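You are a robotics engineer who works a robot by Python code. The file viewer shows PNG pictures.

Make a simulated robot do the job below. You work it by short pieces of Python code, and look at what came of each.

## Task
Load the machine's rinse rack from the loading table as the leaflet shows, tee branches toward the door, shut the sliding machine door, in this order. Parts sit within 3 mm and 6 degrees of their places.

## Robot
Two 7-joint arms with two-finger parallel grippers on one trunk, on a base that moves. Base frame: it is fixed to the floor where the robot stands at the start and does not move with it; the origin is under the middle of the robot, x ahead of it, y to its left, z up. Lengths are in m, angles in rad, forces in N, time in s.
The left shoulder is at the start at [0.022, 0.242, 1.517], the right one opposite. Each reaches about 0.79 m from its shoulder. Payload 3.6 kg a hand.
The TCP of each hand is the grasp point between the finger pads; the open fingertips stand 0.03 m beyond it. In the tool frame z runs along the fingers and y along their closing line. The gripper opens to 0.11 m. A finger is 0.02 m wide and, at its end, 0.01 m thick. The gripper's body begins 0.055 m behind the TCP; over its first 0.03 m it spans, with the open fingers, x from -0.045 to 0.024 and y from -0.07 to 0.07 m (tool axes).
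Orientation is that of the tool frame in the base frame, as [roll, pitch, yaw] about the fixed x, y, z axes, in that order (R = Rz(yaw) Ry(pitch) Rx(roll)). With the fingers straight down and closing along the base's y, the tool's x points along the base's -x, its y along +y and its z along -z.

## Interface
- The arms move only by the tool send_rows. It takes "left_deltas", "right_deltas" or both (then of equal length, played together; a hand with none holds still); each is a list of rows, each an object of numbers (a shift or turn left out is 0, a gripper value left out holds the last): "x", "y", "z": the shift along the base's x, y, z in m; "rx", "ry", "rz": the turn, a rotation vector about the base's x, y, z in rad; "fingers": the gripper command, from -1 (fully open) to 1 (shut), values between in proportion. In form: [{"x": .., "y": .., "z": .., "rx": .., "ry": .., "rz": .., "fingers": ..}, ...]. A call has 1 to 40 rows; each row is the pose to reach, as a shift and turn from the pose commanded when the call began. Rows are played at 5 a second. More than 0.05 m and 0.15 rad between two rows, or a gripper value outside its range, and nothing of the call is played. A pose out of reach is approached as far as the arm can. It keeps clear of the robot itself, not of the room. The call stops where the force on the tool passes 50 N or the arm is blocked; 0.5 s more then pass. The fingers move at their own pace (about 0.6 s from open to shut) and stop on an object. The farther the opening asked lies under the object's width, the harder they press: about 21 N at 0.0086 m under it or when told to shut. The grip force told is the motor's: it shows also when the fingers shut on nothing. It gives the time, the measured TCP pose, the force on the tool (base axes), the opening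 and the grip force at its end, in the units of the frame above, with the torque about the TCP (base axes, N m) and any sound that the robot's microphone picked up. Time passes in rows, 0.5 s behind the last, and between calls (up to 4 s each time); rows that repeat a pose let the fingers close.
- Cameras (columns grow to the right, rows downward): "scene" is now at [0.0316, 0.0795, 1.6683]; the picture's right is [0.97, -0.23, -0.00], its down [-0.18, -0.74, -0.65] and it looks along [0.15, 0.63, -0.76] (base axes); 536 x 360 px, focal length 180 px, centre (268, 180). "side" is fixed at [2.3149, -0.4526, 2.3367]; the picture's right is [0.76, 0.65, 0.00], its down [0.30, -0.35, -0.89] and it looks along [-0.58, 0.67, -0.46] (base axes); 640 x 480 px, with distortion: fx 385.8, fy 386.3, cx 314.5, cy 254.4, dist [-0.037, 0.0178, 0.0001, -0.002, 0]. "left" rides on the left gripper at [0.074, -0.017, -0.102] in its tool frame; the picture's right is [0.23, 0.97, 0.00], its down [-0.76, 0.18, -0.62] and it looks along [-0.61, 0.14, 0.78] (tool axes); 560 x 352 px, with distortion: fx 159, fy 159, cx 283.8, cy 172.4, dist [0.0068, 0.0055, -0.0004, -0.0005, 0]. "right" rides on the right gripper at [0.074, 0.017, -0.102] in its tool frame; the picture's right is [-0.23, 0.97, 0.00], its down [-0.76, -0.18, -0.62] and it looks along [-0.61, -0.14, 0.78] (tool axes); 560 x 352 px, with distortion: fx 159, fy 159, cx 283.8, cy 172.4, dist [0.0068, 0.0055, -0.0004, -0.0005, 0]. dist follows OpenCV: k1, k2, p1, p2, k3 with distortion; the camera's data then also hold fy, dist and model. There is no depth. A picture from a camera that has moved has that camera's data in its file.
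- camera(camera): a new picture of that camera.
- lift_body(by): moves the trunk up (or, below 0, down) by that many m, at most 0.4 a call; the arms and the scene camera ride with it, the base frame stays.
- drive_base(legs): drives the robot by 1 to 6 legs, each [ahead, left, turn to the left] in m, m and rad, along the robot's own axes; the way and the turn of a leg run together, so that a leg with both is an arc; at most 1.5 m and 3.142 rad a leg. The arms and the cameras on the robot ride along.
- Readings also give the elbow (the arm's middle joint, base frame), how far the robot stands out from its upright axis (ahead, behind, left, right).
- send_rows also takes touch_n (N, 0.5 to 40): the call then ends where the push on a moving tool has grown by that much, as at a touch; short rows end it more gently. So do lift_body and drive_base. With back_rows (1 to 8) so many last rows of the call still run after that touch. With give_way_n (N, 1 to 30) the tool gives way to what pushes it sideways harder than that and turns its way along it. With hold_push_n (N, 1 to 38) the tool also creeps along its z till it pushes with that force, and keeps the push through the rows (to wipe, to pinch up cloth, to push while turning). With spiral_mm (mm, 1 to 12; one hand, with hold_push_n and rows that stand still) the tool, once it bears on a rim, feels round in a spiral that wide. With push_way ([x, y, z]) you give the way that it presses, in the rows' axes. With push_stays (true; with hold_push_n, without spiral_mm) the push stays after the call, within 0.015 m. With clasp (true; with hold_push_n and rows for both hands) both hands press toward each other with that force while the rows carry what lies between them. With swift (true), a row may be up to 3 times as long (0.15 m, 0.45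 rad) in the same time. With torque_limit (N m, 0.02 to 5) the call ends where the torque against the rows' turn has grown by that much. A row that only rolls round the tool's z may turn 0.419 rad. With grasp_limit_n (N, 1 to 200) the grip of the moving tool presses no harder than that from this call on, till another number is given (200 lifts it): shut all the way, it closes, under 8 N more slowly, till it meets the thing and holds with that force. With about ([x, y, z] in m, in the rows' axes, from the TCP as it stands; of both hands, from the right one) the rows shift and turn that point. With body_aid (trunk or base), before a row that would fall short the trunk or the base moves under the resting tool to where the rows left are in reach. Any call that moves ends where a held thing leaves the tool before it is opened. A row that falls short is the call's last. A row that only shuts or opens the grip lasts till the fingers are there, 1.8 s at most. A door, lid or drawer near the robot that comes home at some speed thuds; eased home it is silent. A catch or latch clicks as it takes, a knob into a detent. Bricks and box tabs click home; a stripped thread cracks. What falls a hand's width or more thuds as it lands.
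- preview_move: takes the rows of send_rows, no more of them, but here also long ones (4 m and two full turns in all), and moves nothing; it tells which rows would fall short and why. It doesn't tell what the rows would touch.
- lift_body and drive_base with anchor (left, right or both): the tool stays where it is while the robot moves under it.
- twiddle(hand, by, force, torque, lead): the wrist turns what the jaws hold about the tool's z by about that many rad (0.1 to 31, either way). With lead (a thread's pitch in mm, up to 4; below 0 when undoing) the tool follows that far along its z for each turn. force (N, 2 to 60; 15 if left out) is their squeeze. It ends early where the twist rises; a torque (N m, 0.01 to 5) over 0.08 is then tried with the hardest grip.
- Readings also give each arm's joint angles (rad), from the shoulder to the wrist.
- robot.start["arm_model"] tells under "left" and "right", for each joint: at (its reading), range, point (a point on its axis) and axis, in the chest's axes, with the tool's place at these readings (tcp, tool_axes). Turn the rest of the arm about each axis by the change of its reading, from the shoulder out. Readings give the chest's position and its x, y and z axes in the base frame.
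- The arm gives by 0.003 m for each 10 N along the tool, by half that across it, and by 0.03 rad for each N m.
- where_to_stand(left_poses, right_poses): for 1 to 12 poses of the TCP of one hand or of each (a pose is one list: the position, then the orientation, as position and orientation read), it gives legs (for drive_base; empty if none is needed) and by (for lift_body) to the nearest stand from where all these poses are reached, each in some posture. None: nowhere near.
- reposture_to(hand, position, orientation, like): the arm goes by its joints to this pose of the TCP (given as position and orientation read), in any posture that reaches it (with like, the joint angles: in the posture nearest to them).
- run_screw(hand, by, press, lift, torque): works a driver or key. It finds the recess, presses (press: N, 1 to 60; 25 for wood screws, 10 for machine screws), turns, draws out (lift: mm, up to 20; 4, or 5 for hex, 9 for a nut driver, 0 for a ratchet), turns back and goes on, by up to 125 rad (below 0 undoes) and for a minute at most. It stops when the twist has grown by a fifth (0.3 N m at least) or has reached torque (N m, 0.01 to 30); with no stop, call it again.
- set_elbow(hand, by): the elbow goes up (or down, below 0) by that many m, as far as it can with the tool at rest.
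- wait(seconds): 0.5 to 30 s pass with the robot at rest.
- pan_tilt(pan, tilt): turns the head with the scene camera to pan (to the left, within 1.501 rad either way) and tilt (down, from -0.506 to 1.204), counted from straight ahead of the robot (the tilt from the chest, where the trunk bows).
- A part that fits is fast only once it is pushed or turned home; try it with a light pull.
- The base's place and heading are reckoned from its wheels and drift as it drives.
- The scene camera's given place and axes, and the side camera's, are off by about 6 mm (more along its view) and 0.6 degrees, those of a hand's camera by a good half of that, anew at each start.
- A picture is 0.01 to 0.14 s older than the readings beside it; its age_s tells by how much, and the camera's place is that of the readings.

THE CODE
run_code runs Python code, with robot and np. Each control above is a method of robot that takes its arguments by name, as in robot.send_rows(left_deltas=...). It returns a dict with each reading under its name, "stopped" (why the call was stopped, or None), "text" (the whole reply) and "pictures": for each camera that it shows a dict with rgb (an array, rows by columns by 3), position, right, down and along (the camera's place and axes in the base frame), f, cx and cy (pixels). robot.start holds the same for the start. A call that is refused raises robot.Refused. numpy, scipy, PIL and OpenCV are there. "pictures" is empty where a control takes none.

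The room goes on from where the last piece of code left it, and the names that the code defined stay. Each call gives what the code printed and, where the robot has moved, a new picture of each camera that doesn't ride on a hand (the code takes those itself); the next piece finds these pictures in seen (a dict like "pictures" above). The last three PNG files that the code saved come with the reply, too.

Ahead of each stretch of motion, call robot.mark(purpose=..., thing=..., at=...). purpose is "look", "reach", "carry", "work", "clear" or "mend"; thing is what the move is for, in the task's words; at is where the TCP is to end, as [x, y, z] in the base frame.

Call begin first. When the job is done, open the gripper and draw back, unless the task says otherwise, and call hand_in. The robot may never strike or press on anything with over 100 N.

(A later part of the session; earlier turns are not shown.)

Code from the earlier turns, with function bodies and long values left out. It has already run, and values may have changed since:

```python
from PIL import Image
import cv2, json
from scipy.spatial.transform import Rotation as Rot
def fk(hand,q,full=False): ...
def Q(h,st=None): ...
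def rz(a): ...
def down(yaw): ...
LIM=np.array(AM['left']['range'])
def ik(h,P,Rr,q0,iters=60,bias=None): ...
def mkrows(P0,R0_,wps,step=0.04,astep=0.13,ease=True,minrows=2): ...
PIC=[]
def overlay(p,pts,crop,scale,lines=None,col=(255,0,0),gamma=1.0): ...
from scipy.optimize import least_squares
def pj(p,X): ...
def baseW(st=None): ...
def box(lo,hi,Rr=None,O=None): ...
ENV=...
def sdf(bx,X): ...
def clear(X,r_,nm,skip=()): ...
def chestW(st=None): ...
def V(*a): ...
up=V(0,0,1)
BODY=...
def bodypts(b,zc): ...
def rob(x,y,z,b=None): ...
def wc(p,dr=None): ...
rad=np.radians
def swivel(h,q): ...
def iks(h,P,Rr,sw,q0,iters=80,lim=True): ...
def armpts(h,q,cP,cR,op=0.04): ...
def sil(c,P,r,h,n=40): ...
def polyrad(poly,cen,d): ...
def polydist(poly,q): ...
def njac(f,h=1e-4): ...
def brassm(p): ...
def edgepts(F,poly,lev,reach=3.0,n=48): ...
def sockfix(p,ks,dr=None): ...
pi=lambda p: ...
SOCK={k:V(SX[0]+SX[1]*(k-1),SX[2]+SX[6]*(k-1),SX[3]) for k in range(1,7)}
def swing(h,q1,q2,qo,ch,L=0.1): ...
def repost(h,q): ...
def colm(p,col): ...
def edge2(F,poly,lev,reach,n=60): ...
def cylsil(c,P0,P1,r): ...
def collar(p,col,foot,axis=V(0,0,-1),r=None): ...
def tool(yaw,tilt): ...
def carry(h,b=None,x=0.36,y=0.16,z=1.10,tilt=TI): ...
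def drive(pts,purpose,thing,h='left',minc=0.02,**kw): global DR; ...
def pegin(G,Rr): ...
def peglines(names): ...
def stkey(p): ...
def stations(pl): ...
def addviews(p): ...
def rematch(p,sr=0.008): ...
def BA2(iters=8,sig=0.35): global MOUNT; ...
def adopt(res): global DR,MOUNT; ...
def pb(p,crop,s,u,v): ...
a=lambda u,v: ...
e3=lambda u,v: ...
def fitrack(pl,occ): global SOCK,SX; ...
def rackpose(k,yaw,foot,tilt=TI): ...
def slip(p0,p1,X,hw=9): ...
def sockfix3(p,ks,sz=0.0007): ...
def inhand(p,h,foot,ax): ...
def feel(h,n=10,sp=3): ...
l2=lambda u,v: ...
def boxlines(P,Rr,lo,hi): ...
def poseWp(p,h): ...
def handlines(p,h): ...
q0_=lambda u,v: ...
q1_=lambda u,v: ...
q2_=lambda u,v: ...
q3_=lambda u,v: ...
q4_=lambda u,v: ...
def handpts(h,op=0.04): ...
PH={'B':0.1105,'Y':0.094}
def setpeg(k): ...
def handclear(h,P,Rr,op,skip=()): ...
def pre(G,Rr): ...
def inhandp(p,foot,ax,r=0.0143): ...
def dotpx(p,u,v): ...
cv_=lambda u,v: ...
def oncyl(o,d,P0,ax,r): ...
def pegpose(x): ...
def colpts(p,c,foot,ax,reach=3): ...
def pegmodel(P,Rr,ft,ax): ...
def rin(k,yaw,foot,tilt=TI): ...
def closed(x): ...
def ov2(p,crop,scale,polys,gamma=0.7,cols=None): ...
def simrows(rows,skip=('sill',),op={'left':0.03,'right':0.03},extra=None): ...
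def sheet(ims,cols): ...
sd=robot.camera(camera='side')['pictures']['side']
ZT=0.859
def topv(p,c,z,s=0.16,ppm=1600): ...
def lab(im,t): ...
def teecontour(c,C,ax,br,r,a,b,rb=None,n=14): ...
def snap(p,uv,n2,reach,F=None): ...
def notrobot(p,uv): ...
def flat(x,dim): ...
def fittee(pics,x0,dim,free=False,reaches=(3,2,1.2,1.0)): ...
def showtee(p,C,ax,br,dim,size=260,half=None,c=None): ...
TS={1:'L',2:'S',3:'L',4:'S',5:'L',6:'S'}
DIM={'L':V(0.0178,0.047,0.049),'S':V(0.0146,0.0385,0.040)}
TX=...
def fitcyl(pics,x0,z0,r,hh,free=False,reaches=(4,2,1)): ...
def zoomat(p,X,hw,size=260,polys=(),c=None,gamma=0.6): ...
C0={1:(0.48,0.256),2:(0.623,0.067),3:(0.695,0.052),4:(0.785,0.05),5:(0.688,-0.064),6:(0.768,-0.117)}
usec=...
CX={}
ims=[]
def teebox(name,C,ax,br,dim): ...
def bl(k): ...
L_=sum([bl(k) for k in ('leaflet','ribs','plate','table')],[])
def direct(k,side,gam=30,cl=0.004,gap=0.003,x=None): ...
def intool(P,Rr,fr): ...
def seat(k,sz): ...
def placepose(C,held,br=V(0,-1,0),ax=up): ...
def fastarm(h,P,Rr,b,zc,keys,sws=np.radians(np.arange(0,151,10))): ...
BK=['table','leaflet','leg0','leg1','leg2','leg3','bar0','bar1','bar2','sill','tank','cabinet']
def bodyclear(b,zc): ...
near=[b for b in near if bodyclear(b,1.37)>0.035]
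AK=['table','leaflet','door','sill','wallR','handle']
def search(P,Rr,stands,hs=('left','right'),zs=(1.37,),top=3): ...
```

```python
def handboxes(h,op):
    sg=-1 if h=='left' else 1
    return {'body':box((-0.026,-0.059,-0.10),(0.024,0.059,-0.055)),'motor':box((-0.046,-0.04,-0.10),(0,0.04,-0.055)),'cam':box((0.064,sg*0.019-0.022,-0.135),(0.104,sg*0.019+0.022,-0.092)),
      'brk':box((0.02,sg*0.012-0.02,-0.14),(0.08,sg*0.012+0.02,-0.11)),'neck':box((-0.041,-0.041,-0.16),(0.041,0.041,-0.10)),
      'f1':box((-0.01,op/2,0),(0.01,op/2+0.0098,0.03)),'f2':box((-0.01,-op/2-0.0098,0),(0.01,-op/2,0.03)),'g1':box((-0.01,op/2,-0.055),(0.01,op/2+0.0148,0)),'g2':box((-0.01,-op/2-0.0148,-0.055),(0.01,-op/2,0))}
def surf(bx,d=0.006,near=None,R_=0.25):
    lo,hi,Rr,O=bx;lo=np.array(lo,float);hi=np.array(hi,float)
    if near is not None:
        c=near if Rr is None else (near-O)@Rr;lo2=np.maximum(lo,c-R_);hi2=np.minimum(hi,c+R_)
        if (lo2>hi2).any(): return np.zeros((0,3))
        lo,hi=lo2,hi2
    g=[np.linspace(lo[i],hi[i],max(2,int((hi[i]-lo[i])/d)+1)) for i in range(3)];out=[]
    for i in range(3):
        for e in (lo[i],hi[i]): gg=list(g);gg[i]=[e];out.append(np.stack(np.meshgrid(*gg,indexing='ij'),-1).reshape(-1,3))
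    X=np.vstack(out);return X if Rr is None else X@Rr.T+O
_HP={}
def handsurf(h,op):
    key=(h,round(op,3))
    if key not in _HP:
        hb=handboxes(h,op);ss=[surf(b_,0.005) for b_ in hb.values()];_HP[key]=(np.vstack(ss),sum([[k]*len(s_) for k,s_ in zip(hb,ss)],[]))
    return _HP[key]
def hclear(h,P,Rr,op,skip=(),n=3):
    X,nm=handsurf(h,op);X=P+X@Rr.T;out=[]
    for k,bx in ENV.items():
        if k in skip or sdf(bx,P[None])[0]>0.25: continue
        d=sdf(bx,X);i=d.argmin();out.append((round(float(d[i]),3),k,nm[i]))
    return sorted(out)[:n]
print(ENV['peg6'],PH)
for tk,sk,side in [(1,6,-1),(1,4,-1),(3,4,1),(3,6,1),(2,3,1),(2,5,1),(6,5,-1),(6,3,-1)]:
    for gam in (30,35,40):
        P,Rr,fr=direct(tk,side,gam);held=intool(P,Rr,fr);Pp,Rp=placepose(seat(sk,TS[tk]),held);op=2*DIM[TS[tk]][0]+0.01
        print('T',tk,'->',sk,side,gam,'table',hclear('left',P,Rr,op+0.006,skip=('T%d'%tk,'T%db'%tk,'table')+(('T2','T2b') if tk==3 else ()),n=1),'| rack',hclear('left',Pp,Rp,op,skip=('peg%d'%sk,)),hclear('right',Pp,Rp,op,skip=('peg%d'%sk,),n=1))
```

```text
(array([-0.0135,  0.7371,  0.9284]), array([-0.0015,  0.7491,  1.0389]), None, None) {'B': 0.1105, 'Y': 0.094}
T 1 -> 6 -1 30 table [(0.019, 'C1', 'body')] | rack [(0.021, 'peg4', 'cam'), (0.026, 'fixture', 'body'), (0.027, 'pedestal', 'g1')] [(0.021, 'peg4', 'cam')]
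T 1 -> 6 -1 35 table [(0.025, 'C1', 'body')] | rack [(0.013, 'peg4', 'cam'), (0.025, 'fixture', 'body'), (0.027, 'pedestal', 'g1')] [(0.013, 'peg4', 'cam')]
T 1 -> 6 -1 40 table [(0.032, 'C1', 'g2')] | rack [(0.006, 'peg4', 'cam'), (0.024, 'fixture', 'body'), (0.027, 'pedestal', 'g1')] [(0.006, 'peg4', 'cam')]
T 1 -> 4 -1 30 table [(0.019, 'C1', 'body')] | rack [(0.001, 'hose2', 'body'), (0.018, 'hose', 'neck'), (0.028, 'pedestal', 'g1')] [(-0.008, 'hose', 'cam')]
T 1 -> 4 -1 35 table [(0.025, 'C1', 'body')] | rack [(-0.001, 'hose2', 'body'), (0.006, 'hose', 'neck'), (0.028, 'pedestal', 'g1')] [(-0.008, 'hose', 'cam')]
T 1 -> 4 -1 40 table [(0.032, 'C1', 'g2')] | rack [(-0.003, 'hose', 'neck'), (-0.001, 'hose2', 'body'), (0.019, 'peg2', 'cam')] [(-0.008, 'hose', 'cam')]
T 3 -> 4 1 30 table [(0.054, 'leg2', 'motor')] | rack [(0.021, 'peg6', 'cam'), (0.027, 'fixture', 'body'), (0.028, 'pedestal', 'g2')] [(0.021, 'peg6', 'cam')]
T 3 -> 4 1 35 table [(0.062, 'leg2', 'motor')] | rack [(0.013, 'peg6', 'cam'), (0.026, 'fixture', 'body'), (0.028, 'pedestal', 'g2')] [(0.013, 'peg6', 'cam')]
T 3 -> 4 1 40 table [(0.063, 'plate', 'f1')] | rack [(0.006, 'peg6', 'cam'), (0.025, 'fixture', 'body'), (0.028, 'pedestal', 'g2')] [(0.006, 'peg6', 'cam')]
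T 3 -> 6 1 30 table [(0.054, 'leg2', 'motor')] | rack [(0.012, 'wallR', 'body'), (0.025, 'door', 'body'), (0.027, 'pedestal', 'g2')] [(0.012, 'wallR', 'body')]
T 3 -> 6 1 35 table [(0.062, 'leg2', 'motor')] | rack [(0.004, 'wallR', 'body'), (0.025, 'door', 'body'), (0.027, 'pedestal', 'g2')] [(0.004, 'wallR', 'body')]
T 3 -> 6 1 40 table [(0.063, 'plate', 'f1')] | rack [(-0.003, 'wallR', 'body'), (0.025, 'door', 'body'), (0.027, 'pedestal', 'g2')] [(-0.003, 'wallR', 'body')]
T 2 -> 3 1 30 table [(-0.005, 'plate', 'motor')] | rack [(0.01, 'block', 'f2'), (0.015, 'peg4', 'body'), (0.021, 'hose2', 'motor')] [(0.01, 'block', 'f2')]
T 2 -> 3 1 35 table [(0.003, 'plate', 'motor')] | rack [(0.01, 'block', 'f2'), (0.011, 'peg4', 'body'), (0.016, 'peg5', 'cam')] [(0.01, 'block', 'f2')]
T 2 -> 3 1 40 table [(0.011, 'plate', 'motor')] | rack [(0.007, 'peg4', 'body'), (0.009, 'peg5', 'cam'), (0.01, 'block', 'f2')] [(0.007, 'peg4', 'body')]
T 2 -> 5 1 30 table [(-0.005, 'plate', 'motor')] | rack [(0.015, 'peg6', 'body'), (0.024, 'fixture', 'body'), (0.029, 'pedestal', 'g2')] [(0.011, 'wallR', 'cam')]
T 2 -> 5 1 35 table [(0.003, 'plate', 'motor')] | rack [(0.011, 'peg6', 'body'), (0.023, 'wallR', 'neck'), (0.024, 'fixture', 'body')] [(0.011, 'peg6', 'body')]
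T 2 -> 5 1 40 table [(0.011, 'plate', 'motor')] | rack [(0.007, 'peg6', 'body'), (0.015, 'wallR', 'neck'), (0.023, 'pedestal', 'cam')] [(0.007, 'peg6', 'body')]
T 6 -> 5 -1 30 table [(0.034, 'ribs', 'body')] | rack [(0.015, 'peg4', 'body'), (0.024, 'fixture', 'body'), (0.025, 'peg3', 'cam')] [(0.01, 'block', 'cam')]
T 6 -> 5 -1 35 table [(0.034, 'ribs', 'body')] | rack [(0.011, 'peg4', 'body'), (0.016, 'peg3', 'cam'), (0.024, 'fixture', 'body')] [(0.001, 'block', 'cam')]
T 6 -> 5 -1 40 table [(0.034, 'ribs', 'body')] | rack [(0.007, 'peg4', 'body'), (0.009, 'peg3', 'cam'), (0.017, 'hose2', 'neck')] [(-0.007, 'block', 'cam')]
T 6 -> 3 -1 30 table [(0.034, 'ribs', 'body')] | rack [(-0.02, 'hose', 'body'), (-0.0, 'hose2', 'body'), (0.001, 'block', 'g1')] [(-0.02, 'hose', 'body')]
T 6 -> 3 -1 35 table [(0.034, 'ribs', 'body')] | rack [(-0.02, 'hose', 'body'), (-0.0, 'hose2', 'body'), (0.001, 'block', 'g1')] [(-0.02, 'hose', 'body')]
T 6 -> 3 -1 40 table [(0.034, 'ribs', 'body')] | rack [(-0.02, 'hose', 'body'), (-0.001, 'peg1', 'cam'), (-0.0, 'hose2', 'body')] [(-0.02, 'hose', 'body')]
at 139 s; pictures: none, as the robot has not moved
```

```python
def smap(items,us=(0.06,0.10,0.14,0.18,0.22),ws=np.arange(-0.35,0.26,0.05),angs=range(-60,61,15),zc=1.37,thr=0.03,Dmax=0.58):
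    """items: list of (hand,[poses])"""
    out=[]
    for u in us:
        for w in ws:
            for a in angs:
                b=(u,w,rad(a));bc=BC.get((u,round(w,3),a,zc))
                if bc is None: bc=BC[(u,round(w,3),a,zc)]=bodyclear(b,zc)
                if bc<0.03: continue
                rs=[]
                for h,ps_ in items:
                    r_=[(fastarm(h,P,Rr,b,zc,AK),i) for i,(P,Rr) in enumerate(ps_)];r_=[x for x in r_ if x[0] and x[0][0]>thr and x[0][3]<Dmax]
                    if not r_: break
                    rs.append(max(r_,key=lambda x:min(x[0][0],0.06)))
                else: out.append(((u,round(float(w),2),a),round(float(bc),3),[(tuple(float(v) for v in x[0]),x[1]) for x in rs]))
    return out
BC={}
def tops(k,tilts=(0,15,30)):
    C=flat(TX[k],DIM[TS[k]])[0];return [(C+0.018*up,down(0))]
dT=lambda k,s:[direct(k,s)[:2]]
for name,items in [('T4+T1',[('left',tops(4)),('left',dT(1,-1))]),('T2+T3',[('left',tops(2)),('left',dT(3,1))]),('T5R+T6R',[('right',tops(5)),('right',dT(6,-1))]),('T5L',[('left',tops(5))]),('T5R',[('right',tops(5))]),('T6R',[('right',dT(6,-1))])]:
    o=smap(items);print(name,len(o))
    for x in o[::max(1,len(o)//14)]: print('   ',x)
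```

```text
T4+T1 81
    ((0.06, -0.2, -60), 0.145, [((0.051, 150.0, 42.0, 0.568), 0), ((0.091, 50.0, 100.0, 0.577), 0)])
    ((0.1, -0.25, -45), 0.104, [((0.057, 150.0, 40.0, 0.56), 0), ((0.091, 50.0, 100.0, 0.572), 0)])
    ((0.1, -0.1, -60), 0.166, [((0.061, 120.0, 47.0, 0.528), 0), ((0.091, 50.0, 98.0, 0.504), 0)])
    ((0.1, 0.05, -60), 0.131, [((0.064, 100.0, 57.0, 0.555), 0), ((0.091, 50.0, 87.0, 0.424), 0)])
    ((0.14, -0.2, -60), 0.083, [((0.071, 130.0, 39.0, 0.501), 0), ((0.091, 50.0, 106.0, 0.573), 0)])
    ((0.14, -0.15, -30), 0.126, [((0.061, 150.0, 41.0, 0.563), 0), ((0.091, 50.0, 90.0, 0.476), 0)])
    ((0.14, -0.05, -45), 0.126, [((0.066, 100.0, 57.0, 0.536), 0), ((0.091, 50.0, 93.0, 0.443), 0)])
    ((0.14, 0.1, -60), 0.069, [((0.066, 60.0, 74.0, 0.542), 0), ((0.091, 50.0, 95.0, 0.405), 0)])
    ((0.18, -0.25, -15), 0.055, [((0.05, 150.0, 44.0, 0.572), 0), ((0.091, 50.0, 94.0, 0.52), 0)])
    ((0.18, -0.15, -60), 0.086, [((0.061, 100.0, 56.0, 0.464), 0), ((0.091, 50.0, 109.0, 0.54), 0)])
    ((0.18, -0.1, -30), 0.086, [((0.063, 100.0, 57.0, 0.539), 0), ((0.091, 50.0, 92.0, 0.446), 0)])
    ((0.18, -0.0, -45), 0.086, [((0.065, 60.0, 75.0, 0.519), 0), ((0.091, 50.0, 99.0, 0.422), 0)])
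    ((0.22, -0.2, -45), 0.046, [((0.065, 100.0, 56.0, 0.457), 0), ((0.091, 60.0, 105.0, 0.537), 0)])
    ((0.22, -0.15, -30), 0.046, [((0.066, 90.0, 62.0, 0.497), 0), ((0.091, 50.0, 102.0, 0.473), 0)])
    ((0.22, -0.1, -15), 0.046, [((0.061, 110.0, 54.0, 0.559), 0), ((0.091, 50.0, 86.0, 0.431), 0)])
    ((0.22, -0.0, -60), 0.046, [((0.069, 50.0, 83.0, 0.448), 0), ((0.091, 60.0, 106.0, 0.456), 0)])
    ((0.22, 0.1, -60), 0.046, [((0.093, 50.0, 81.0, 0.485), 0), ((0.091, 70.0, 103.0, 0.416), 0)])
T2+T3 3
    ((0.22, 0.05, -60), 0.046, [((0.186, 50.0, 83.0, 0.445), 0), ((0.093, 50.0, 99.0, 0.574), 0)])
    ((0.22, 0.05, -45), 0.046, [((0.186, 50.0, 83.0, 0.453), 0), ((0.093, 50.0, 94.0, 0.577), 0)])
    ((0.22, 0.1, -60), 0.046, [((0.186, 50.0, 83.0, 0.431), 0), ((0.093, 50.0, 94.0, 0.557), 0)])
T5R+T6R 59
    ((0.06, -0.3, 60), 0.086, [((0.04, 150.0, 41.0, 0.563), 0), ((0.06, 60.0, 31.0, 0.503), 0)])
    ((0.06, -0.15, 60), 0.167, [((0.049, 150.0, 33.0, 0.525), 0), ((0.041, 120.0, 46.0, 0.554), 0)])
    ((0.1, -0.25, 45), 0.049, [((0.043, 150.0, 40.0, 0.558), 0), ((0.061, 60.0, 30.0, 0.497), 0)])
    ((0.1, -0.15, 45), 0.116, [((0.052, 150.0, 33.0, 0.528), 0), ((0.055, 110.0, 34.0, 0.526), 0)])
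    ((0.1, -0.05, 30), 0.166, [((0.033, 150.0, 40.0, 0.556), 0), ((0.033, 110.0, 50.0, 0.574), 0)])
    ((0.14, -0.2, 45), 0.055, [((0.061, 130.0, 40.0, 0.51), 0), ((0.061, 80.0, 28.0, 0.487), 0)])
    ((0.14, -0.15, 60), 0.126, [((0.06, 120.0, 43.0, 0.461), 0), ((0.049, 130.0, 41.0, 0.514), 0)])
    ((0.14, -0.05, 30), 0.126, [((0.051, 150.0, 32.0, 0.522), 0), ((0.042, 120.0, 45.0, 0.552), 0)])
    ((0.18, -0.15, 15), 0.035, [((0.036, 150.0, 42.0, 0.565), 0), ((0.06, 70.0, 30.0, 0.514), 0)])
    ((0.18, -0.1, 15), 0.068, [((0.042, 150.0, 38.0, 0.55), 0), ((0.059, 110.0, 31.0, 0.528), 0)])
    ((0.18, -0.05, 15), 0.086, [((0.044, 150.0, 36.0, 0.539), 0), ((0.048, 110.0, 40.0, 0.546), 0)])
    ((0.22, -0.25, 60), 0.033, [((0.073, 90.0, 63.0, 0.428), 0), ((0.061, 90.0, 28.0, 0.44), 0)])
    ((0.22, -0.1, 15), 0.046, [((0.059, 150.0, 32.0, 0.518), 0), ((0.061, 100.0, 28.0, 0.505), 0)])
    ((0.22, -0.05, 0), 0.046, [((0.033, 150.0, 41.0, 0.561), 0), ((0.049, 110.0, 39.0, 0.552), 0)])
    ((0.22, -0.0, 0), 0.046, [((0.035, 150.0, 39.0, 0.553), 0), ((0.034, 110.0, 49.0, 0.573), 0)])
T5L 86
    ((0.06, -0.35, -60), 0.069, [((0.041, 150.0, 33.0, 0.527), 0)])
    ((0.06, -0.2, -60), 0.145, [((0.049, 150.0, 33.0, 0.527), 0)])
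    ((0.1, -0.35, -45), 0.064, [((0.049, 150.0, 31.0, 0.515), 0)])
    ((0.1, -0.25, -45), 0.104, [((0.053, 150.0, 32.0, 0.52), 0)])
    ((0.1, -0.1, -45), 0.166, [((0.041, 150.0, 41.0, 0.563), 0)])
    ((0.14, -0.25, -60), 0.052, [((0.064, 130.0, 37.0, 0.457), 0)])
    ((0.14, -0.15, -60), 0.126, [((0.066, 120.0, 44.0, 0.473), 0)])
    ((0.14, -0.05, -45), 0.126, [((0.052, 140.0, 43.0, 0.556), 0)])
    ((0.18, -0.25, -45), 0.048, [((0.065, 120.0, 43.0, 0.457), 0)])
    ((0.18, -0.2, -15), 0.073, [((0.034, 150.0, 43.0, 0.57), 0)])
    ((0.18, -0.1, -30), 0.086, [((0.05, 140.0, 43.0, 0.557), 0)])
    ((0.18, 0.1, -60), 0.066, [((0.06, 120.0, 51.0, 0.566), 0)])
    ((0.22, -0.15, -45), 0.046, [((0.073, 100.0, 56.0, 0.456), 0)])
    ((0.22, -0.05, -60), 0.046, [((0.066, 80.0, 68.0, 0.455), 0)])
    ((0.22, 0.05, -45), 0.046, [((0.06, 110.0, 54.0, 0.565), 0)])
T5R 117
    ((0.06, -0.3, 60), 0.086, [((0.04, 150.0, 41.0, 0.563), 0)])
    ((0.06, -0.05, 60), 0.199, [((0.045, 150.0, 32.0, 0.523), 0)])
    ((0.1, -0.2, 45), 0.092, [((0.049, 150.0, 36.0, 0.541), 0)])
    ((0.1, -0.05, 45), 0.166, [((0.051, 150.0, 31.0, 0.515), 0)])
    ((0.1, 0.1, 60), 0.102, [((0.04, 150.0, 33.0, 0.524), 0)])
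    ((0.14, -0.15, 30), 0.071, [((0.047, 150.0, 37.0, 0.543), 0)])
    ((0.14, -0.05, 60), 0.126, [((0.064, 140.0, 30.0, 0.458), 0)])
    ((0.14, 0.1, 45), 0.1, [((0.05, 150.0, 28.0, 0.5), 0)])
    ((0.18, -0.15, 15), 0.035, [((0.036, 150.0, 42.0, 0.565), 0)])
    ((0.18, -0.05, 15), 0.086, [((0.044, 150.0, 36.0, 0.539), 0)])
    ((0.18, 0.05, 15), 0.075, [((0.042, 150.0, 34.0, 0.531), 0)])
    ((0.18, 0.15, 15), 0.055, [((0.034, 150.0, 36.0, 0.542), 0)])
    ((0.22, -0.1, 30), 0.046, [((0.067, 120.0, 44.0, 0.467), 0)])
    ((0.22, -0.0, 0), 0.046, [((0.035, 150.0, 39.0, 0.553), 0)])
    ((0.22, 0.05, 60), 0.046, [((0.064, 140.0, 29.0, 0.42), 0)])
T6R 103
    ((0.06, -0.35, 30), 0.099, [((0.068, 50.0, 19.0, 0.545), 0)])
    ((0.06, -0.25, 45), 0.082, [((0.06, 60.0, 32.0, 0.522), 0)])
    ((0.06, -0.15, 60), 0.167, [((0.041, 120.0, 46.0, 0.554), 0)])
    ((0.1, -0.3, 45), 0.034, [((0.064, 50.0, 27.0, 0.49), 0)])
    ((0.1, -0.2, 30), 0.068, [((0.061, 70.0, 28.0, 0.526), 0)])
    ((0.1, -0.1, 30), 0.134, [((0.048, 110.0, 39.0, 0.554), 0)])
    ((0.14, -0.25, 0), 0.07, [((0.061, 50.0, 29.0, 0.569), 0)])
    ((0.14, -0.2, 45), 0.055, [((0.061, 80.0, 28.0, 0.487), 0)])
    ((0.14, -0.1, 15), 0.094, [((0.053, 100.0, 35.0, 0.553), 0)])
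    ((0.18, -0.35, 0), 0.03, [((0.071, 50.0, 13.0, 0.549), 0)])
    ((0.18, -0.15, 15), 0.035, [((0.06, 70.0, 30.0, 0.514), 0)])
    ((0.18, -0.1, 45), 0.086, [((0.051, 130.0, 40.0, 0.508), 0)])
    ((0.22, -0.25, 60), 0.033, [((0.061, 90.0, 28.0, 0.44), 0)])
    ((0.22, -0.1, 0), 0.046, [((0.059, 100.0, 30.0, 0.536), 0)])
    ((0.22, -0.05, 30), 0.046, [((0.05, 130.0, 41.0, 0.512), 0)])
at 139 s; pictures: none, as the robot has not moved
```

```python
print(np.round(BODY,2)[:40].tolist())
def Rax(v,a): return Rot.from_rotvec(np.array(v,float)/np.linalg.norm(v)*a).as_matrix()
def recvpose(fr,sz,dyaw=0,tilt=35):
    """receiving grasp on the run's upper half; dyaw: hand's yaw at the rack minus 90 deg"""
    C,ax,br=fr;r,a,b=DIM[sz];F=np.array([np.cross(-br,ax),-br,ax]).T  # world-like frame u,w,z at the rack
    Rr=F@tool(rad(90+dyaw),rad(tilt));A=C+(a-0.016)*ax   # finger centre line crosses the axis here
    return A-0.016*Rr[:,2],Rr
def rackT(k,sz,dyaw,tilt=35): return recvpose((seat(k,sz),up,V(0,-1,0)),sz,dyaw,tilt)
for k,sz,ys in [(1,'L',(10,15,20,25)),(2,'S',(-5,0,5,10)),(3,'S',(-10,0,10)),(4,'L',(-10,0)),(5,'S',(-10,0)),(6,'L',(-10,-15,-20,-25))]:
    for dy in ys:
        P,Rr=rackT(k,sz,dy);print(k,dy,np.round(P,3),hclear('left',P,Rr,2*DIM[sz][0]+0.01,skip=('peg%d'%k,)))
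```

```text
[[0.2, -0.14, 0.15], [0.2, -0.07, 0.15], [0.2, 0.0, 0.15], [0.2, 0.07, 0.15], [0.2, 0.14, 0.15], [0.17, 0.21, 0.15], [0.14, 0.26, 0.15], [0.05, 0.26, 0.15], [-0.1, 0.22, 0.15], [-0.2, 0.17, 0.15], [-0.27, 0.08, 0.15], [0.17, -0.21, 0.15], [0.14, -0.26, 0.15], [0.05, -0.26, 0.15], [-0.1, -0.22, 0.15], [-0.2, -0.17, 0.15], [-0.27, -0.08, 0.15], [-0.3, 0.0, 0.15]]
1 10 [-0.346  0.731  1.024] [(0.009, 'post', 'body'), (0.015, 'block', 'f2'), (0.023, 'peg2', 'g2')]
1 15 [-0.345  0.731  1.024] [(0.012, 'block', 'f2'), (0.012, 'post', 'body'), (0.021, 'peg2', 'g2')]
1 20 [-0.344  0.732  1.024] [(0.01, 'block', 'f2'), (0.016, 'post', 'body'), (0.019, 'peg2', 'g2')]
1 25 [-0.344  0.732  1.024] [(0.008, 'block', 'f2'), (0.018, 'post', 'body'), (0.019, 'hose', 'f2')]
2 -5 [-0.28   0.732  1.007] [(0.017, 'block', 'f1'), (0.027, 'peg1', 'g1'), (0.028, 'peg3', 'g2')]
2 0 [-0.28   0.732  1.007] [(0.02, 'block', 'f1'), (0.028, 'peg1', 'g1'), (0.028, 'peg3', 'g2')]
2 5 [-0.279  0.732  1.007] [(0.017, 'block', 'f2'), (0.027, 'peg3', 'g2'), (0.028, 'peg1', 'g1')]
2 10 [-0.278  0.732  1.007] [(0.015, 'block', 'f2'), (0.026, 'peg3', 'g2'), (0.028, 'peg1', 'g1')]
3 -10 [-0.213  0.732  1.007] [(0.014, 'block', 'f1'), (0.026, 'peg2', 'g1'), (0.028, 'peg4', 'g2')]
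3 0 [-0.212  0.732  1.007] [(0.019, 'block', 'f1'), (0.028, 'peg2', 'g1'), (0.028, 'peg4', 'g2')]
3 10 [-0.21   0.732  1.007] [(0.023, 'block', 'f1'), (0.025, 'peg4', 'body'), (0.028, 'peg2', 'g1')]
4 -10 [-0.145  0.733  1.024] [(0.022, 'peg3', 'g1'), (0.026, 'peg5', 'g2'), (0.042, 'pedestal', 'f1')]
4 0 [-0.144  0.733  1.024] [(0.025, 'peg3', 'g1'), (0.025, 'peg5', 'g2'), (0.048, 'pedestal', 'f1')]
5 -10 [-0.077  0.733  1.007] [(0.024, 'peg4', 'body'), (0.028, 'peg6', 'g2'), (0.042, 'pedestal', 'f1')]
5 0 [-0.076  0.733  1.007] [(0.028, 'peg4', 'g1'), (0.028, 'peg6', 'g2'), (0.047, 'pedestal', 'f1')]
6 -10 [-0.009  0.734  1.024] [(0.015, 'door', 'body'), (0.022, 'peg5', 'g1'), (0.041, 'pedestal', 'f1')]
6 -15 [-0.01   0.734  1.024] [(0.021, 'door', 'body'), (0.021, 'peg5', 'g1'), (0.039, 'pedestal', 'f1')]
6 -20 [-0.011  0.734  1.024] [(0.019, 'peg5', 'g1'), (0.027, 'door', 'body'), (0.037, 'pedestal', 'f1')]
6 -25 [-0.011  0.735  1.024] [(0.019, 'peg5', 'g1'), (0.031, 'door', 'body'), (0.034, 'pedestal', 'f1')]
at 139 s; pictures: none, as the robot has not moved
```

```python
_cP,_cR=chestW();_b=baseW();CHO=rz(-_b[2])@(_cP-np.r_[_b[:2],0]);CHR=rz(-_b[2])@_cR;print(CHO,np.round(CHR,3))
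def chB(b,dz=0): return np.r_[b[0],b[1],dz]+rz(b[2])@CHO,rz(b[2])@CHR
def span(k,cam=1,tilt=0,x=None,cl=0.004):
    """top-down grasp between the branch's mouth and the run's back; top end chosen so that the hand is on the right"""
    dim=DIM[TS[k]];r,a,b=dim;C,_,br=flat(TX[k] if x is None else x,dim);ax=np.cross(br,up);g=rad(tilt)
    zt=-(np.cos(g)*up+np.sin(g)*ax);xt=cam*(np.cos(g)*ax-np.sin(g)*up)
    A=C+(b-r)/2*br;dn=(r-cl-0.01*abs(np.sin(g)))/np.cos(g)
    return A+(dn-0.03)*zt,np.array([xt,np.cross(zt,xt),zt]).T,(C,ax,br)
SW=np.radians(np.arange(-60,151,10))
def rackok(b):
    return [fastarm('left',*rackT(k,sz,dy),b,1.37,['door','post','cabinet','wallR','handle','sill']) for k,sz,dy in [(1,'L',16),(4,'L',-10),(6,'L',-18)]]
for u in (0.0,0.04,0.08,0.12):
  for w in (0.14,0.19):
    for a in (75,90,105):
        b=(u,w,rad(a));f=lambda x:None if x is None else tuple(float(v) for v in x)
        print(u,w,a,round(bodyclear(b,1.37),3),[f(x) for x in rackok(b)],'|',[f(fastarm('right',*span(k,tilt=t)[:2],b,1.37,AK,SW)) for k,t in ((1,0),(2,0),(3,0),(4,30))])
```

```text
[0.0141 0.0006 1.3704] [[ 0.999  0.002  0.035]
 [-0.002  1.     0.   ]
 [-0.035 -0.     0.999]]
0.0 0.14 75 0.138 [(0.057, 50.0, 68.0, 0.443), (0.152, 50.0, 67.0, 0.437), (0.06, 50.0, 66.0, 0.474)] | [(0.1, 50.0, 84.0, 0.369), None, (0.068, 10.0, 80.0, 0.564), None]
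0.0 0.14 90 0.155 [(0.057, 50.0, 64.0, 0.496), (0.166, 50.0, 61.0, 0.495), (0.06, 50.0, 58.0, 0.532)] | [(0.107, 50.0, 84.0, 0.37), None, (0.06, 40.0, 77.0, 0.563), None]
0.0 0.14 105 0.172 [(0.057, 50.0, 55.0, 0.554), (0.18, 50.0, 53.0, 0.554), (0.06, 50.0, 46.0, 0.588)] | [(0.107, 50.0, 84.0, 0.392), None, (0.088, 50.0, 71.0, 0.583), None]
0.0 0.19 75 0.129 [(0.057, 50.0, 70.0, 0.4), (0.132, 50.0, 70.0, 0.394), (0.06, 50.0, 71.0, 0.433)] | [(0.107, 50.0, 84.0, 0.369), None, (0.064, 30.0, 79.0, 0.563), None]
0.0 0.19 90 0.151 [(0.057, 50.0, 68.0, 0.45), (0.15, 50.0, 66.0, 0.45), (0.06, 50.0, 65.0, 0.49)] | [(0.107, 50.0, 84.0, 0.378), (0.156, 50.0, 70.0, 0.588), (0.073, 50.0, 74.0, 0.567), None]
0.0 0.19 105 0.151 [(0.057, 50.0, 62.0, 0.508), (0.171, 50.0, 60.0, 0.508), (0.06, 50.0, 56.0, 0.544)] | [(0.107, 50.0, 84.0, 0.407), None, (0.108, 50.0, 68.0, 0.592), None]
0.04 0.14 75 0.101 [(0.057, 50.0, 65.0, 0.453), (0.166, 50.0, 65.0, 0.434), (0.06, 50.0, 66.0, 0.46)] | [(0.098, 50.0, 83.0, 0.345), (0.075, 50.0, 72.0, 0.575), (0.061, 10.0, 86.0, 0.53), None]
0.04 0.14 90 0.115 [(0.057, 50.0, 61.0, 0.503), (0.176, 50.0, 60.0, 0.491), (0.06, 50.0, 59.0, 0.519)] | [(0.107, 50.0, 83.0, 0.346), (0.091, 50.0, 75.0, 0.56), (0.072, 20.0, 85.0, 0.529), None]
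0.04 0.14 105 0.132 [(0.057, 50.0, 53.0, 0.561), (0.18, 50.0, 53.0, 0.55), (0.06, 50.0, 48.0, 0.576)] | [(0.107, 50.0, 84.0, 0.367), (0.133, 50.0, 74.0, 0.567), (0.067, 50.0, 76.0, 0.549), None]
0.04 0.19 75 0.089 [(0.057, 50.0, 68.0, 0.411), (0.154, 50.0, 68.0, 0.389), (0.06, 50.0, 70.0, 0.418)] | [(0.107, 50.0, 82.0, 0.345), (0.086, 50.0, 74.0, 0.562), (0.066, 20.0, 86.0, 0.528), None]
0.04 0.19 90 0.111 [(0.057, 50.0, 65.0, 0.459), (0.163, 50.0, 65.0, 0.445), (0.06, 50.0, 65.0, 0.475)] | [(0.107, 50.0, 83.0, 0.355), (0.111, 50.0, 76.0, 0.553), (0.066, 40.0, 81.0, 0.533), None]
0.04 0.19 105 0.132 [(0.057, 50.0, 60.0, 0.515), (0.179, 50.0, 59.0, 0.504), (0.06, 50.0, 57.0, 0.531)] | [(0.107, 50.0, 84.0, 0.384), (0.158, 50.0, 74.0, 0.566), (0.09, 50.0, 75.0, 0.558), None]
0.08 0.14 75 0.069 [(0.057, 50.0, 62.0, 0.466), (0.178, 50.0, 64.0, 0.434), (0.06, 50.0, 65.0, 0.449)] | [(0.095, 50.0, 81.0, 0.324), (0.06, 30.0, 82.0, 0.542), (0.074, 0.0, 91.0, 0.497), None]
0.08 0.14 90 0.075 [(0.057, 50.0, 58.0, 0.514), (0.18, 50.0, 59.0, 0.489), (0.06, 50.0, 59.0, 0.508)] | [(0.107, 50.0, 81.0, 0.325), (0.069, 40.0, 81.0, 0.527), (0.066, 20.0, 89.0, 0.496), None]
0.08 0.14 105 0.092 [(0.057, 50.0, 50.0, 0.571), (0.18, 50.0, 52.0, 0.549), (0.06, 50.0, 50.0, 0.566)] | [(0.107, 50.0, 83.0, 0.346), (0.098, 50.0, 78.0, 0.533), (0.065, 40.0, 83.0, 0.516), None]
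0.08 0.19 75 0.049 [(0.057, 50.0, 65.0, 0.425), (0.171, 50.0, 67.0, 0.389), (0.06, 50.0, 69.0, 0.406)] | [(0.107, 50.0, 81.0, 0.324), (0.063, 40.0, 81.0, 0.529), (0.078, 10.0, 90.0, 0.495), None]
0.08 0.19 90 0.071 [(0.057, 50.0, 63.0, 0.47), (0.175, 50.0, 64.0, 0.444), (0.06, 50.0, 64.0, 0.464)] | [(0.107, 50.0, 82.0, 0.335), (0.079, 50.0, 79.0, 0.52), (0.072, 30.0, 87.0, 0.5), None]
0.08 0.19 105 0.092 [(0.057, 50.0, 57.0, 0.526), (0.18, 50.0, 58.0, 0.502), (0.06, 50.0, 57.0, 0.521)] | [(0.107, 50.0, 83.0, 0.363), (0.127, 50.0, 78.0, 0.531), (0.077, 50.0, 79.0, 0.526), None]
0.12 0.14 75 0.043 [(0.057, 50.0, 60.0, 0.482), (0.18, 50.0, 62.0, 0.437), (0.06, 50.0, 64.0, 0.442)] | [(0.09, 50.0, 78.0, 0.308), (0.08, 10.0, 89.0, 0.511), (0.071, 0.0, 93.0, 0.465), None]
0.12 0.14 90 0.035 [(0.057, 50.0, 56.0, 0.527), (0.18, 50.0, 58.0, 0.491), (0.06, 50.0, 59.0, 0.5)] | [(0.107, 50.0, 78.0, 0.309), (0.065, 30.0, 87.0, 0.495), (0.06, 20.0, 92.0, 0.464), None]
0.12 0.14 105 0.052 [(0.057, 50.0, 46.0, 0.582), (0.18, 50.0, 52.0, 0.55), (0.06, 50.0, 51.0, 0.559)] | [(0.107, 50.0, 81.0, 0.328), (0.07, 50.0, 81.0, 0.5), (0.075, 30.0, 88.0, 0.484), None]
0.12 0.19 75 0.009 [(0.057, 50.0, 62.0, 0.443), (0.18, 50.0, 65.0, 0.393), (0.06, 50.0, 67.0, 0.398)] | [(0.107, 50.0, 78.0, 0.307), (0.082, 20.0, 89.0, 0.497), (0.075, 10.0, 93.0, 0.463), None]
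0.12 0.19 90 0.033 [(0.057, 50.0, 60.0, 0.485), (0.18, 50.0, 62.0, 0.446), (0.06, 50.0, 63.0, 0.455)] | [(0.107, 50.0, 80.0, 0.318), (0.073, 40.0, 85.0, 0.487), (0.067, 30.0, 89.0, 0.468), None]
0.12 0.19 105 0.052 [(0.057, 50.0, 54.0, 0.539), (0.18, 50.0, 57.0, 0.504), (0.06, 50.0, 57.0, 0.513)] | [(0.107, 50.0, 83.0, 0.346), (0.103, 50.0, 81.0, 0.498), (0.069, 50.0, 81.0, 0.494), None]
at 139 s; pictures: none, as the robot has not moved
```

```python
S1=V(0.07,0.16,rad(88))
def hoframe(b,x=0.37,y=0.0,z=1.08,chi=-35,phi=30,th=0):
    M=rz(b[2]+rad(chi))@Rax((1,0,0),-rad(phi))@Rax((0,1,0),rad(th));return rob(x,y,z,b),M@up,M@V(-1,0,0)
def holdpose(fr,held): return placepose(fr[0],held,fr[2],fr[1])
def turnpath(P0,R0,P1,R1,wind=0,via=None,n=4):
    """waypoints from pose 0 to pose 1; the turn is split into a swing of the tool's z and a roll (wind adds full turns to the roll)"""
    z0,z1=R0[:,2],R1[:,2];c=np.cross(z0,z1);a=np.arctan2(np.linalg.norm(c),z0@z1);c=c/np.linalg.norm(c) if a>1e-6 else V(1,0,0)
    Rr=(Rax(c,a)@R0).T@R1;ro=np.arctan2(Rr[1,0],Rr[0,0])+2*np.pi*wind;out=[]
    for t in np.linspace(0,1,n+1)[1:]:
        P=P0+(P1-P0)*t if via is None else (1-t)**2*P0+2*t*(1-t)*via+t*t*P1
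        out.append((P,Rax(c,a*t)@R0@rz(ro*t)))
    return out,ro
def simpath(h,wps,q,ch,op=0.04,skip=(),step=0.04):
    cP,cR=ch;a=fk(h,q);worst={};emax=0;qs=[q]
    for i,(P,Rr,f) in enumerate(mkrows(cP+cR@a[0],cR@a[1],wps,step=step)):
        q,e=ik(h,cR.T@(P-cP),cR.T@Rr,q);emax=max(emax,e);qs.append(q)
        for d,k,n in clear(*armpts(h,q,cP,cR,op),skip=skip):
            if n=='hand' and k=='table': continue
            if (k,n=='hand') not in worst or d<worst[k,n=='hand'][0]: worst[k,n=='hand']=(d,k,n)
    qs=np.array(qs);mg=np.minimum(qs-LIM[:,0],LIM[:,1]-qs).min(0);w=sorted(worst.values())
    txt='n %d err %.4f mg %.2f J%d |J6|min %.2f dq %.2f %s %s q %s sw %d'%(len(qs)-1,emax,mg.min(),mg.argmin()+1,np.abs(qs[:,5]).min(),np.abs(np.diff(qs,axis=0)).max(),[x for x in w if x[2]=='hand'][:1],[x for x in w if x[2]!='hand'][:1],np.round(q,2),np.degrees(swivel(h,q)))
    return q,txt
ch=chB(S1);fr=hoframe(S1)
for k in (1,2,3):
    for cm in (1,-1):
        P,Rr,f0=span(k,cm);held=intool(P,Rr,f0);q0=Q('right');a=fk('right',q0);P0,R0=ch[0]+ch[1]@a[0],ch[1]@a[1]
        for wi in (0,):
            w,ro=turnpath(P0,R0,P+0.1*up,Rr,wi);q,t=simpath('right',w+[(P,Rr)],q0,ch,0.08,skip=('T%d'%k,'T%db'%k));print('T',k,'cam',cm,'roll',int(np.degrees(ro)),t)
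            Ph,Rh=holdpose(fr,held)
            for wj in (0,1,-1):
                w,ro=turnpath(P+0.08*up,Rr,Ph,Rh,wj,n=6)
                if abs(ro)>rad(290): continue
                q2,t=simpath('right',[(P+0.08*up,Rr)]+w,q,ch,0.07,skip=('T%d'%k,'T%db'%k));print('       to HO roll',int(np.degrees(ro)),t)
Pr,Rr_=recvpose(fr,'L',-18);q,t=simpath('left',[(Pr-0.05*Rr_[:,2],Rr_),(Pr,Rr_)],Q('left'),ch);print('left',t)
```

```text
T 1 cam 1 roll -33 n 16 err 0.1788 mg 0.02 J4 |J6|min 0.74 dq 0.29 [(0.017, 'leaflet', 'hand')] [(0.13, 'leaflet', 'upper')] q [-0.69  1.54 -0.98  2.17 -0.03 -0.74  1.34] sw -169
       to HO roll 158 n 26 err 0.1125 mg 0.02 J4 |J6|min 0.74 dq 0.18 [(0.029, 'leaflet', 'hand')] [(0.109, 'leaflet', 'upper')] q [-0.14 -0.05 -0.37  2.27  0.91 -1.49  2.98] sw -6
       to HO roll -201 n 32 err 0.1859 mg 0.02 J1 |J6|min 0.74 dq 0.35 [(-0.008, 'door', 'hand')] [(0.218, 'fittings', 'upper')] q [-1.13  2.55  0.64  2.37 -0.1  -1.14 -0.72] sw 128
T 1 cam -1 roll 146 n 24 err 0.1642 mg 0.02 J1 |J6|min 1.61 dq 0.22 [(0.034, 'plate', 'hand')] [(0.034, 'leaflet', 'upper')] q [-0.92 -0.13  0.74  2.17  1.01 -1.61  2.34] sw 69
       to HO roll 158 n 26 err 0.8958 mg 0.02 J2 |J6|min 1.61 dq 0.47 [(0.043, 'plate', 'hand')] [(0.183, 'leaflet', 'wrist')] q [-0.07 -0.38  0.26  2.14  1.53 -2.31  2.98] sw -26
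       to HO roll -201 n 32 err 0.0974 mg 0.02 J4 |J6|min 1.33 dq 0.13 [(0.042, 'plate', 'hand')] [(0.128, 'leaflet', 'upper')] q [-0.03  0.17 -0.52  2.27  0.86 -1.33  0.04] sw 9
T 2 cam 1 roll 93 n 20 err 0.0292 mg 0.02 J4 |J6|min 1.36 dq 0.24 [(0.021, 'T3', 'hand')] [(0.058, 'leaflet', 'upper')] q [-0.59  0.93  0.46  1.17  1.56 -1.36  1.36] sw 83
       to HO roll 31 n 22 err 0.0017 mg 0.02 J7 |J6|min 1.24 dq 0.31 [(0.031, 'T3', 'hand')] [(0.048, 'leaflet', 'upper')] q [-0.16 -0.1  -0.33  2.28  0.93 -1.54  2.94] sw -10
T 2 cam -1 roll -86 n 20 err 0.0297 mg 0.02 J1 |J6|min 0.06 dq 0.98 [(0.021, 'T3', 'hand')] [(0.161, 'leaflet', 'upper')] q [-0.77  1.41 -0.17  1.17 -1.39  0.74  0.79] sw 136
       to HO roll 31 n 22 err 0.0560 mg 0.02 J1 |J6|min 0.74 dq 0.54 [(0.031, 'T3', 'hand')] [(0.042, 'leaflet', 'upper')] q [ 0.21  0.49 -0.8   2.29 -2.84  1.12  2.92] sw 35
T 3 cam 1 roll -162 n 26 err 0.0864 mg 0.02 J3 |J6|min 0.03 dq 0.30 [(0.022, 'plate', 'hand')] [(0.132, 'leaflet', 'fore')] q [ 1.08  1.67 -2.55  1.36 -0.33  0.31 -1.18] sw 172
       to HO roll -72 n 23 err 0.1859 mg 0.02 J1 |J6|min 0.05 dq 0.31 [(-0.008, 'door', 'hand')] [(0.132, 'leaflet', 'wrist')] q [-1.13  2.55  0.64  2.37 -0.1  -1.14 -0.72] sw 128
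       to HO roll 287 n 43 err 0.0291 mg 0.02 J3 |J6|min 0.01 dq 0.31 [(0.031, 'plate', 'hand')] [(0.119, 'T1', 'upper')] q [-0.14 -0.05 -0.37  2.27  0.91 -1.49  2.98] sw -6
T 3 cam -1 roll 17 n 20 err 0.0834 mg 0.02 J1 |J6|min 1.42 dq 0.58 [(0.022, 'plate', 'hand')] [(0.004, 'leaflet', 'fore')] q [-0.84  0.64  0.81  1.36  1.48 -1.43 -0.13] sw 79
       to HO roll -72 n 23 err 0.0259 mg 0.02 J4 |J6|min 1.39 dq 0.15 [(0.03, 'plate', 'hand')] [(0.013, 'leaflet', 'fore')] q [-0.07  0.09 -0.46  2.27  0.88 -1.39 -0.04] sw 3
       to HO roll 287 n 43 err 0.8930 mg 0.02 J1 |J6|min 1.21 dq 0.20 [(0.031, 'plate', 'hand')] [(0.013, 'leaflet', 'fore')] q [-0.07 -0.38  0.26  2.15  1.52 -2.3   2.98] sw -26
left n 11 err 0.0000 mg 0.04 J4 |J6|min 1.75 dq 0.14 [(0.052, 'door', 'hand')] [(0.207, 'handle', 'wrist')] q [ 0.35  0.3  -0.47  2.09  1.58 -1.75  0.62] sw 25
at 139 s; pictures: none, as the robot has not moved
```

```python
def solve(h,P,Rr,ch,sw,seeds=None,branch=-1):
    cP,cR=ch;out=[];sg=1 if h=='left' else -1
    for s_ in seeds or [[0.3,0.4,0,1.6,j5,-1.5,j7] for j5 in (1.0,) for j7 in (-2,0,2)]:
        q,e=iks(h,cR.T@(P-cP),cR.T@Rr,sw,s_,50)
        if e<1e-3 and q[5]*branch>0 and not any(np.abs(q-o).max()<0.05 for o in out): out.append(q)
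    return out
def jpath(h,q0,q1,ch,n=6):
    return [(ch[0]+ch[1]@a[0],ch[1]@a[1]) for a in (fk(h,q0+(q1-q0)*t) for t in np.linspace(0,1,n+1)[1:])]
def qinfo(h,q,ch,op=0.05,skip=()):
    c=[x for x in clear(*armpts(h,q,*ch,op),skip=skip) if x[2]!='hand'][0];return '%s %s'%(np.round(q,2),c)
for b in [V(0.07,0.16,rad(88)),V(0.07,0.18,rad(72)),V(0.07,0.18,rad(60))]:
    ch=chB(b);print('stand',b,round(bodyclear(b,1.37),3))
    for k in (1,2,3):
        for cm in (1,-1):
            P,Rr,f0=span(k,cm)
            for sw in (20,):
                for q in solve('right',P+0.03*up,Rr,ch,rad(sw)): print('  T',k,cm,sw,qinfo('right',q,ch))
    for k,sz,dy in [(1,'L',16),(2,'S',0),(4,'L',-5),(6,'L',-18)]:
        for q in solve('left',*rackT(k,sz,dy),ch,rad(35)): print('  sock',k,qinfo('left',q,ch))
ch=chB(S1)
for chi,phi,x,y in [(-35,30,0.37,0),(-50,30,0.40,0),(-50,45,0.40,0),(-35,45,0.38,-0.05),(-65,45,0.42,-0.03)]:
    fr=hoframe(S1,x,y,1.08,chi,phi);print('HO',chi,phi,x,y)
    for cm in (1,-1):
        P,Rr,f0=span(1,cm);Ph,Rh=holdpose(fr,intool(P,Rr,f0))
        for q in solve('right',Ph,Rh,ch,rad(30)): print('   giver',cm,qinfo('right',q,ch))
    for q in solve('left',*recvpose(fr,'L',0),ch,rad(30)): print('   recv',qinfo('left',q,ch))
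```

```text
stand [0.07   0.16   1.5359] 0.08
  T 2 1 20 [-0.08  0.52  1.09  1.27  1.04 -2.07  1.24] (0.11, 'leaflet', 'upper')
  T 2 -1 20 [-0.08  0.52  1.09  1.27  1.04 -2.07 -1.9 ] (0.11, 'leaflet', 'upper')
  T 3 1 20 [-0.24  0.35  1.39  1.45  1.09 -2.16  2.86] (0.066, 'leaflet', 'fore')
  T 3 -1 20 [-0.24  0.35  1.39  1.45  1.09 -2.16 -0.29] (0.066, 'leaflet', 'fore')
  sock 1 [ 0.44  0.56 -0.14  1.46  0.79 -1.48  0.82] (0.294, 'buttons', 'wrist')
  sock 2 [ 0.42  0.52 -0.21  1.49  0.86 -1.4   0.59] (0.185, 'latch', 'wrist')
  sock 4 [ 0.53  0.4  -0.47  1.59  0.79 -1.54  0.86] (0.228, 'cabinet', 'fore')
  sock 6 [ 0.66  0.23 -0.7   1.47  0.77 -1.49  0.83] (0.197, 'handle', 'wrist')
stand [0.07   0.18   1.2566] 0.06
  T 1 1 20 [-0.47 -0.28  0.89  2.28  0.99 -2.18 -0.96] (0.412, 'handle', 'upper')
  T 1 -1 20 [-0.47 -0.28  0.88  2.28  0.99 -2.18  2.18] (0.412, 'handle', 'upper')
  T 2 1 20 [ 0.18  0.55  0.64  1.19  1.01 -2.03  1.3 ] (0.089, 'leaflet', 'upper')
  T 2 -1 20 [ 0.18  0.55  0.64  1.19  1.01 -2.03 -1.84] (0.089, 'leaflet', 'upper')
  T 3 1 20 [-0.07  0.43  0.97  1.44  1.08 -2.15  2.96] (0.044, 'leaflet', 'fore')
  T 3 -1 20 [-0.07  0.43  0.97  1.44  1.08 -2.15 -0.18] (0.044, 'leaflet', 'fore')
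  sock 1 [-0.06  0.58  0.43  1.79  0.85 -1.57  0.81] (0.294, 'buttons', 'wrist')
  sock 2 [-0.07  0.54  0.34  1.82  0.91 -1.49  0.6 ] (0.185, 'latch', 'wrist')
  sock 4 [ 0.09  0.53 -0.04  1.95  0.81 -1.65  0.94] (0.193, 'post', 'fore')
  sock 6 [ 0.33  0.47 -0.4   1.86  0.78 -1.65  0.99] (0.197, 'handle', 'wrist')
stand [0.07   0.18   1.0472] 0.079
  T 1 1 20 [-0.47 -0.01  0.5   2.24  1.03 -2.23 -0.69] (0.407, 'leg1', 'upper')
  T 1 -1 20 [-0.47 -0.01  0.5   2.24  1.03 -2.23  2.46] (0.407, 'leg1', 'upper')
  T 2 1 20 [ 0.48  0.52  0.26  0.98  0.95 -1.92  1.29] (0.082, 'leaflet', 'upper')
  T 2 -1 20 [ 0.48  0.52  0.26  0.98  0.95 -1.92 -1.85] (0.082, 'leaflet', 'upper')
  T 3 -1 20 [ 0.13  0.48  0.61  1.34  1.05 -2.11 -0.11] (0.028, 'leaflet', 'fore')
  sock 1 [-0.31  0.46  0.82  1.89  0.91 -1.57  0.72] (0.281, 'handle', 'upper')
  sock 2 [-0.31  0.42  0.72  1.93  0.96 -1.51  0.51] (0.185, 'latch', 'wrist')
  sock 4 [-0.2   0.48  0.34  2.1   0.83 -1.66  0.89] (0.227, 'cabinet', 'fore')
  sock 6 [ 0.04  0.52 -0.08  2.05  0.78 -1.69  1.01] (0.197, 'handle', 'wrist')
HO -35 30 0.37 0
   giver 1 [ 0.16  0.43 -0.75  2.27  0.75 -1.15 -2.82] (0.142, 'T1', 'upper')
   giver -1 [ 0.16  0.43 -0.75  2.27  0.75 -1.15  0.32] (0.141, 'T1', 'upper')
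   recv [ 0.41  0.34 -0.59  2.18  1.4  -1.77  1.08] (0.281, 'cabinet', 'upper')
HO -50 30 0.4 0
   giver 1 [ 0.25  0.38 -0.88  2.22  0.41 -1.23 -2.4 ] (0.153, 'T1', 'upper')
   giver -1 [ 0.25  0.38 -0.88  2.22  0.41 -1.23  0.74] (0.153, 'T1', 'upper')
   recv [ 0.55  0.29 -0.55  1.91  1.68 -1.85  0.78] (0.165, 'handle', 'wrist')
HO -50 45 0.4 0
   giver 1 [ 0.39  0.28 -0.87  2.2   0.76 -1.72 -2.25] (0.174, 'table', 'upper')
   giver -1 [ 0.39  0.28 -0.87  2.2   0.76 -1.72  0.89] (0.151, 'handle', 'wrist')
   recv [ 0.54  0.31 -0.51  1.76  1.89 -1.77  0.7 ] (0.209, 'peg3', 'wrist')
HO -35 45 0.38 -0.05
   giver 1 [ 0.24  0.4  -0.6   2.3   1.09 -1.66 -2.69] (0.155, 'T1', 'upper')
   giver -1 [ 0.24  0.4  -0.6   2.3   1.09 -1.66  0.45] (0.155, 'T1', 'upper')
   recv [ 0.44  0.3  -0.64  1.99  1.47 -1.5   0.97] (0.27, 'peg3', 'wrist')
HO -65 45 0.42 -0.03
   giver 1 [ 0.41  0.27 -0.88  2.18  0.65 -1.83 -1.99] (0.175, 'table', 'upper')
   giver -1 [ 0.41  0.27 -0.88  2.18  0.65 -1.83  1.15] (0.149, 'handle', 'wrist')
   recv [ 0.75  0.17 -0.59  1.39  2.08 -1.94  0.52] (0.159, 'peg4', 'wrist')
at 139 s; pictures: none, as the robot has not moved
```

```python
def HOF(b=None): return hoframe(baseW() if b is None else b,0.39,0.0,1.08,-40,30)
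ch=chestW();b=baseW()
P,Rr,f0=span(1,-1);held=intool(P,Rr,f0);print(P,held,hclear('right',P,Rr,0.087,skip=('table',)))
q0=Q('right')
for sw in (20,35,50):
    for qp in solve('right',P+0.07*up,Rr,ch,rad(sw)):
        print(sw,qinfo('right',qp,ch));w=jpath('right',q0,qp,ch);q,t=simpath('right',w+[(P,Rr)],q0,ch,0.087,skip=('T1','T1b'));print('   ',t)
        Ph,Rh=holdpose(HOF(),held)
        for qh in solve('right',Ph,Rh,ch,rad(30)):
            q1,_=simpath('right',[(P+0.07*up,Rr)],q,ch)
            q2,t=simpath('right',jpath('right',q1,qh,ch),q1,ch,0.07,skip=('T1','T1b'));print('   HO',t)
for x_ in w: print(np.round(x_[0],3),np.round(x_[1][:,2],2))
```

```text
[0.4764 0.1385 0.893 ] (array([-0.    , -0.0156,  0.0162]), array([-1., -0.,  0.]), array([0., 1., 0.])) [(0.01, 'T1', 'f2'), (0.01, 'T1b', 'f1'), (0.032, 'plate', 'g1')]
20 [-0.32  0.24  1.63  1.65  1.28 -2.41  2.07] (0.308, 'handle', 'upper')
    n 27 err 0.0000 mg 0.08 J4 |J6|min 1.68 dq 0.11 [(-0.014, 'door', 'hand')] [(0.085, 'handle', 'wrist')] q [-0.73  0.3   1.16  1.45  1.33 -1.68  2.02] sw 60
   HO n 29 err 0.0000 mg 0.28 J4 |J6|min 1.27 dq 0.08 [(-0.009, 'sill', 'hand')] [(0.199, 'wallR', 'wrist')] q [ 0.04  0.21 -0.59  2.23  0.73 -1.27  0.19] sw 13
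35 [-0.51  0.24  1.49  1.65  1.39 -2.25  2.14] (0.308, 'handle', 'upper')
    n 27 err 0.0001 mg 0.08 J4 |J6|min 1.58 dq 0.11 [(0.006, 'door', 'hand')] [(0.105, 'handle', 'wrist')] q [-0.82  0.35  1.07  1.45  1.38 -1.58  2.04] sw 68
   HO n 29 err 0.0000 mg 0.18 J1 |J6|min 1.25 dq 0.08 [(-0.002, 'sill', 'hand')] [(0.199, 'wallR', 'wrist')] q [ 0.07  0.24 -0.61  2.23  0.72 -1.25  0.23] sw 16
50 [-0.7   0.27  1.35  1.65  1.47 -2.06  2.18] (0.308, 'handle', 'upper')
    n 27 err 0.0001 mg 0.08 J4 |J6|min 1.48 dq 0.11 [(0.016, 'sill', 'hand')] [(0.125, 'handle', 'wrist')] q [-0.9   0.39  0.99  1.45  1.43 -1.48  2.06] sw 76
   HO n 29 err 0.0000 mg 0.09 J1 |J6|min 1.23 dq 0.08 [(-0.001, 'sill', 'hand')] [(0.199, 'wallR', 'wrist')] q [ 0.09  0.27 -0.64  2.23  0.71 -1.23  0.26] sw 18
[0.035 0.559 1.069] [-0.    0.43 -0.9 ]
[0.121 0.548 1.019] [-0.    0.27 -0.96]
[0.219 0.499 0.968] [-0.04  0.13 -0.99]
[0.318 0.408 0.933] [-0.07  0.04 -1.  ]
[0.407 0.284 0.927] [-0.07  0.01 -1.  ]
[0.476 0.139 0.963] [ 0. -0. -1.]
at 139 s; pictures: none, as the robot has not moved
```

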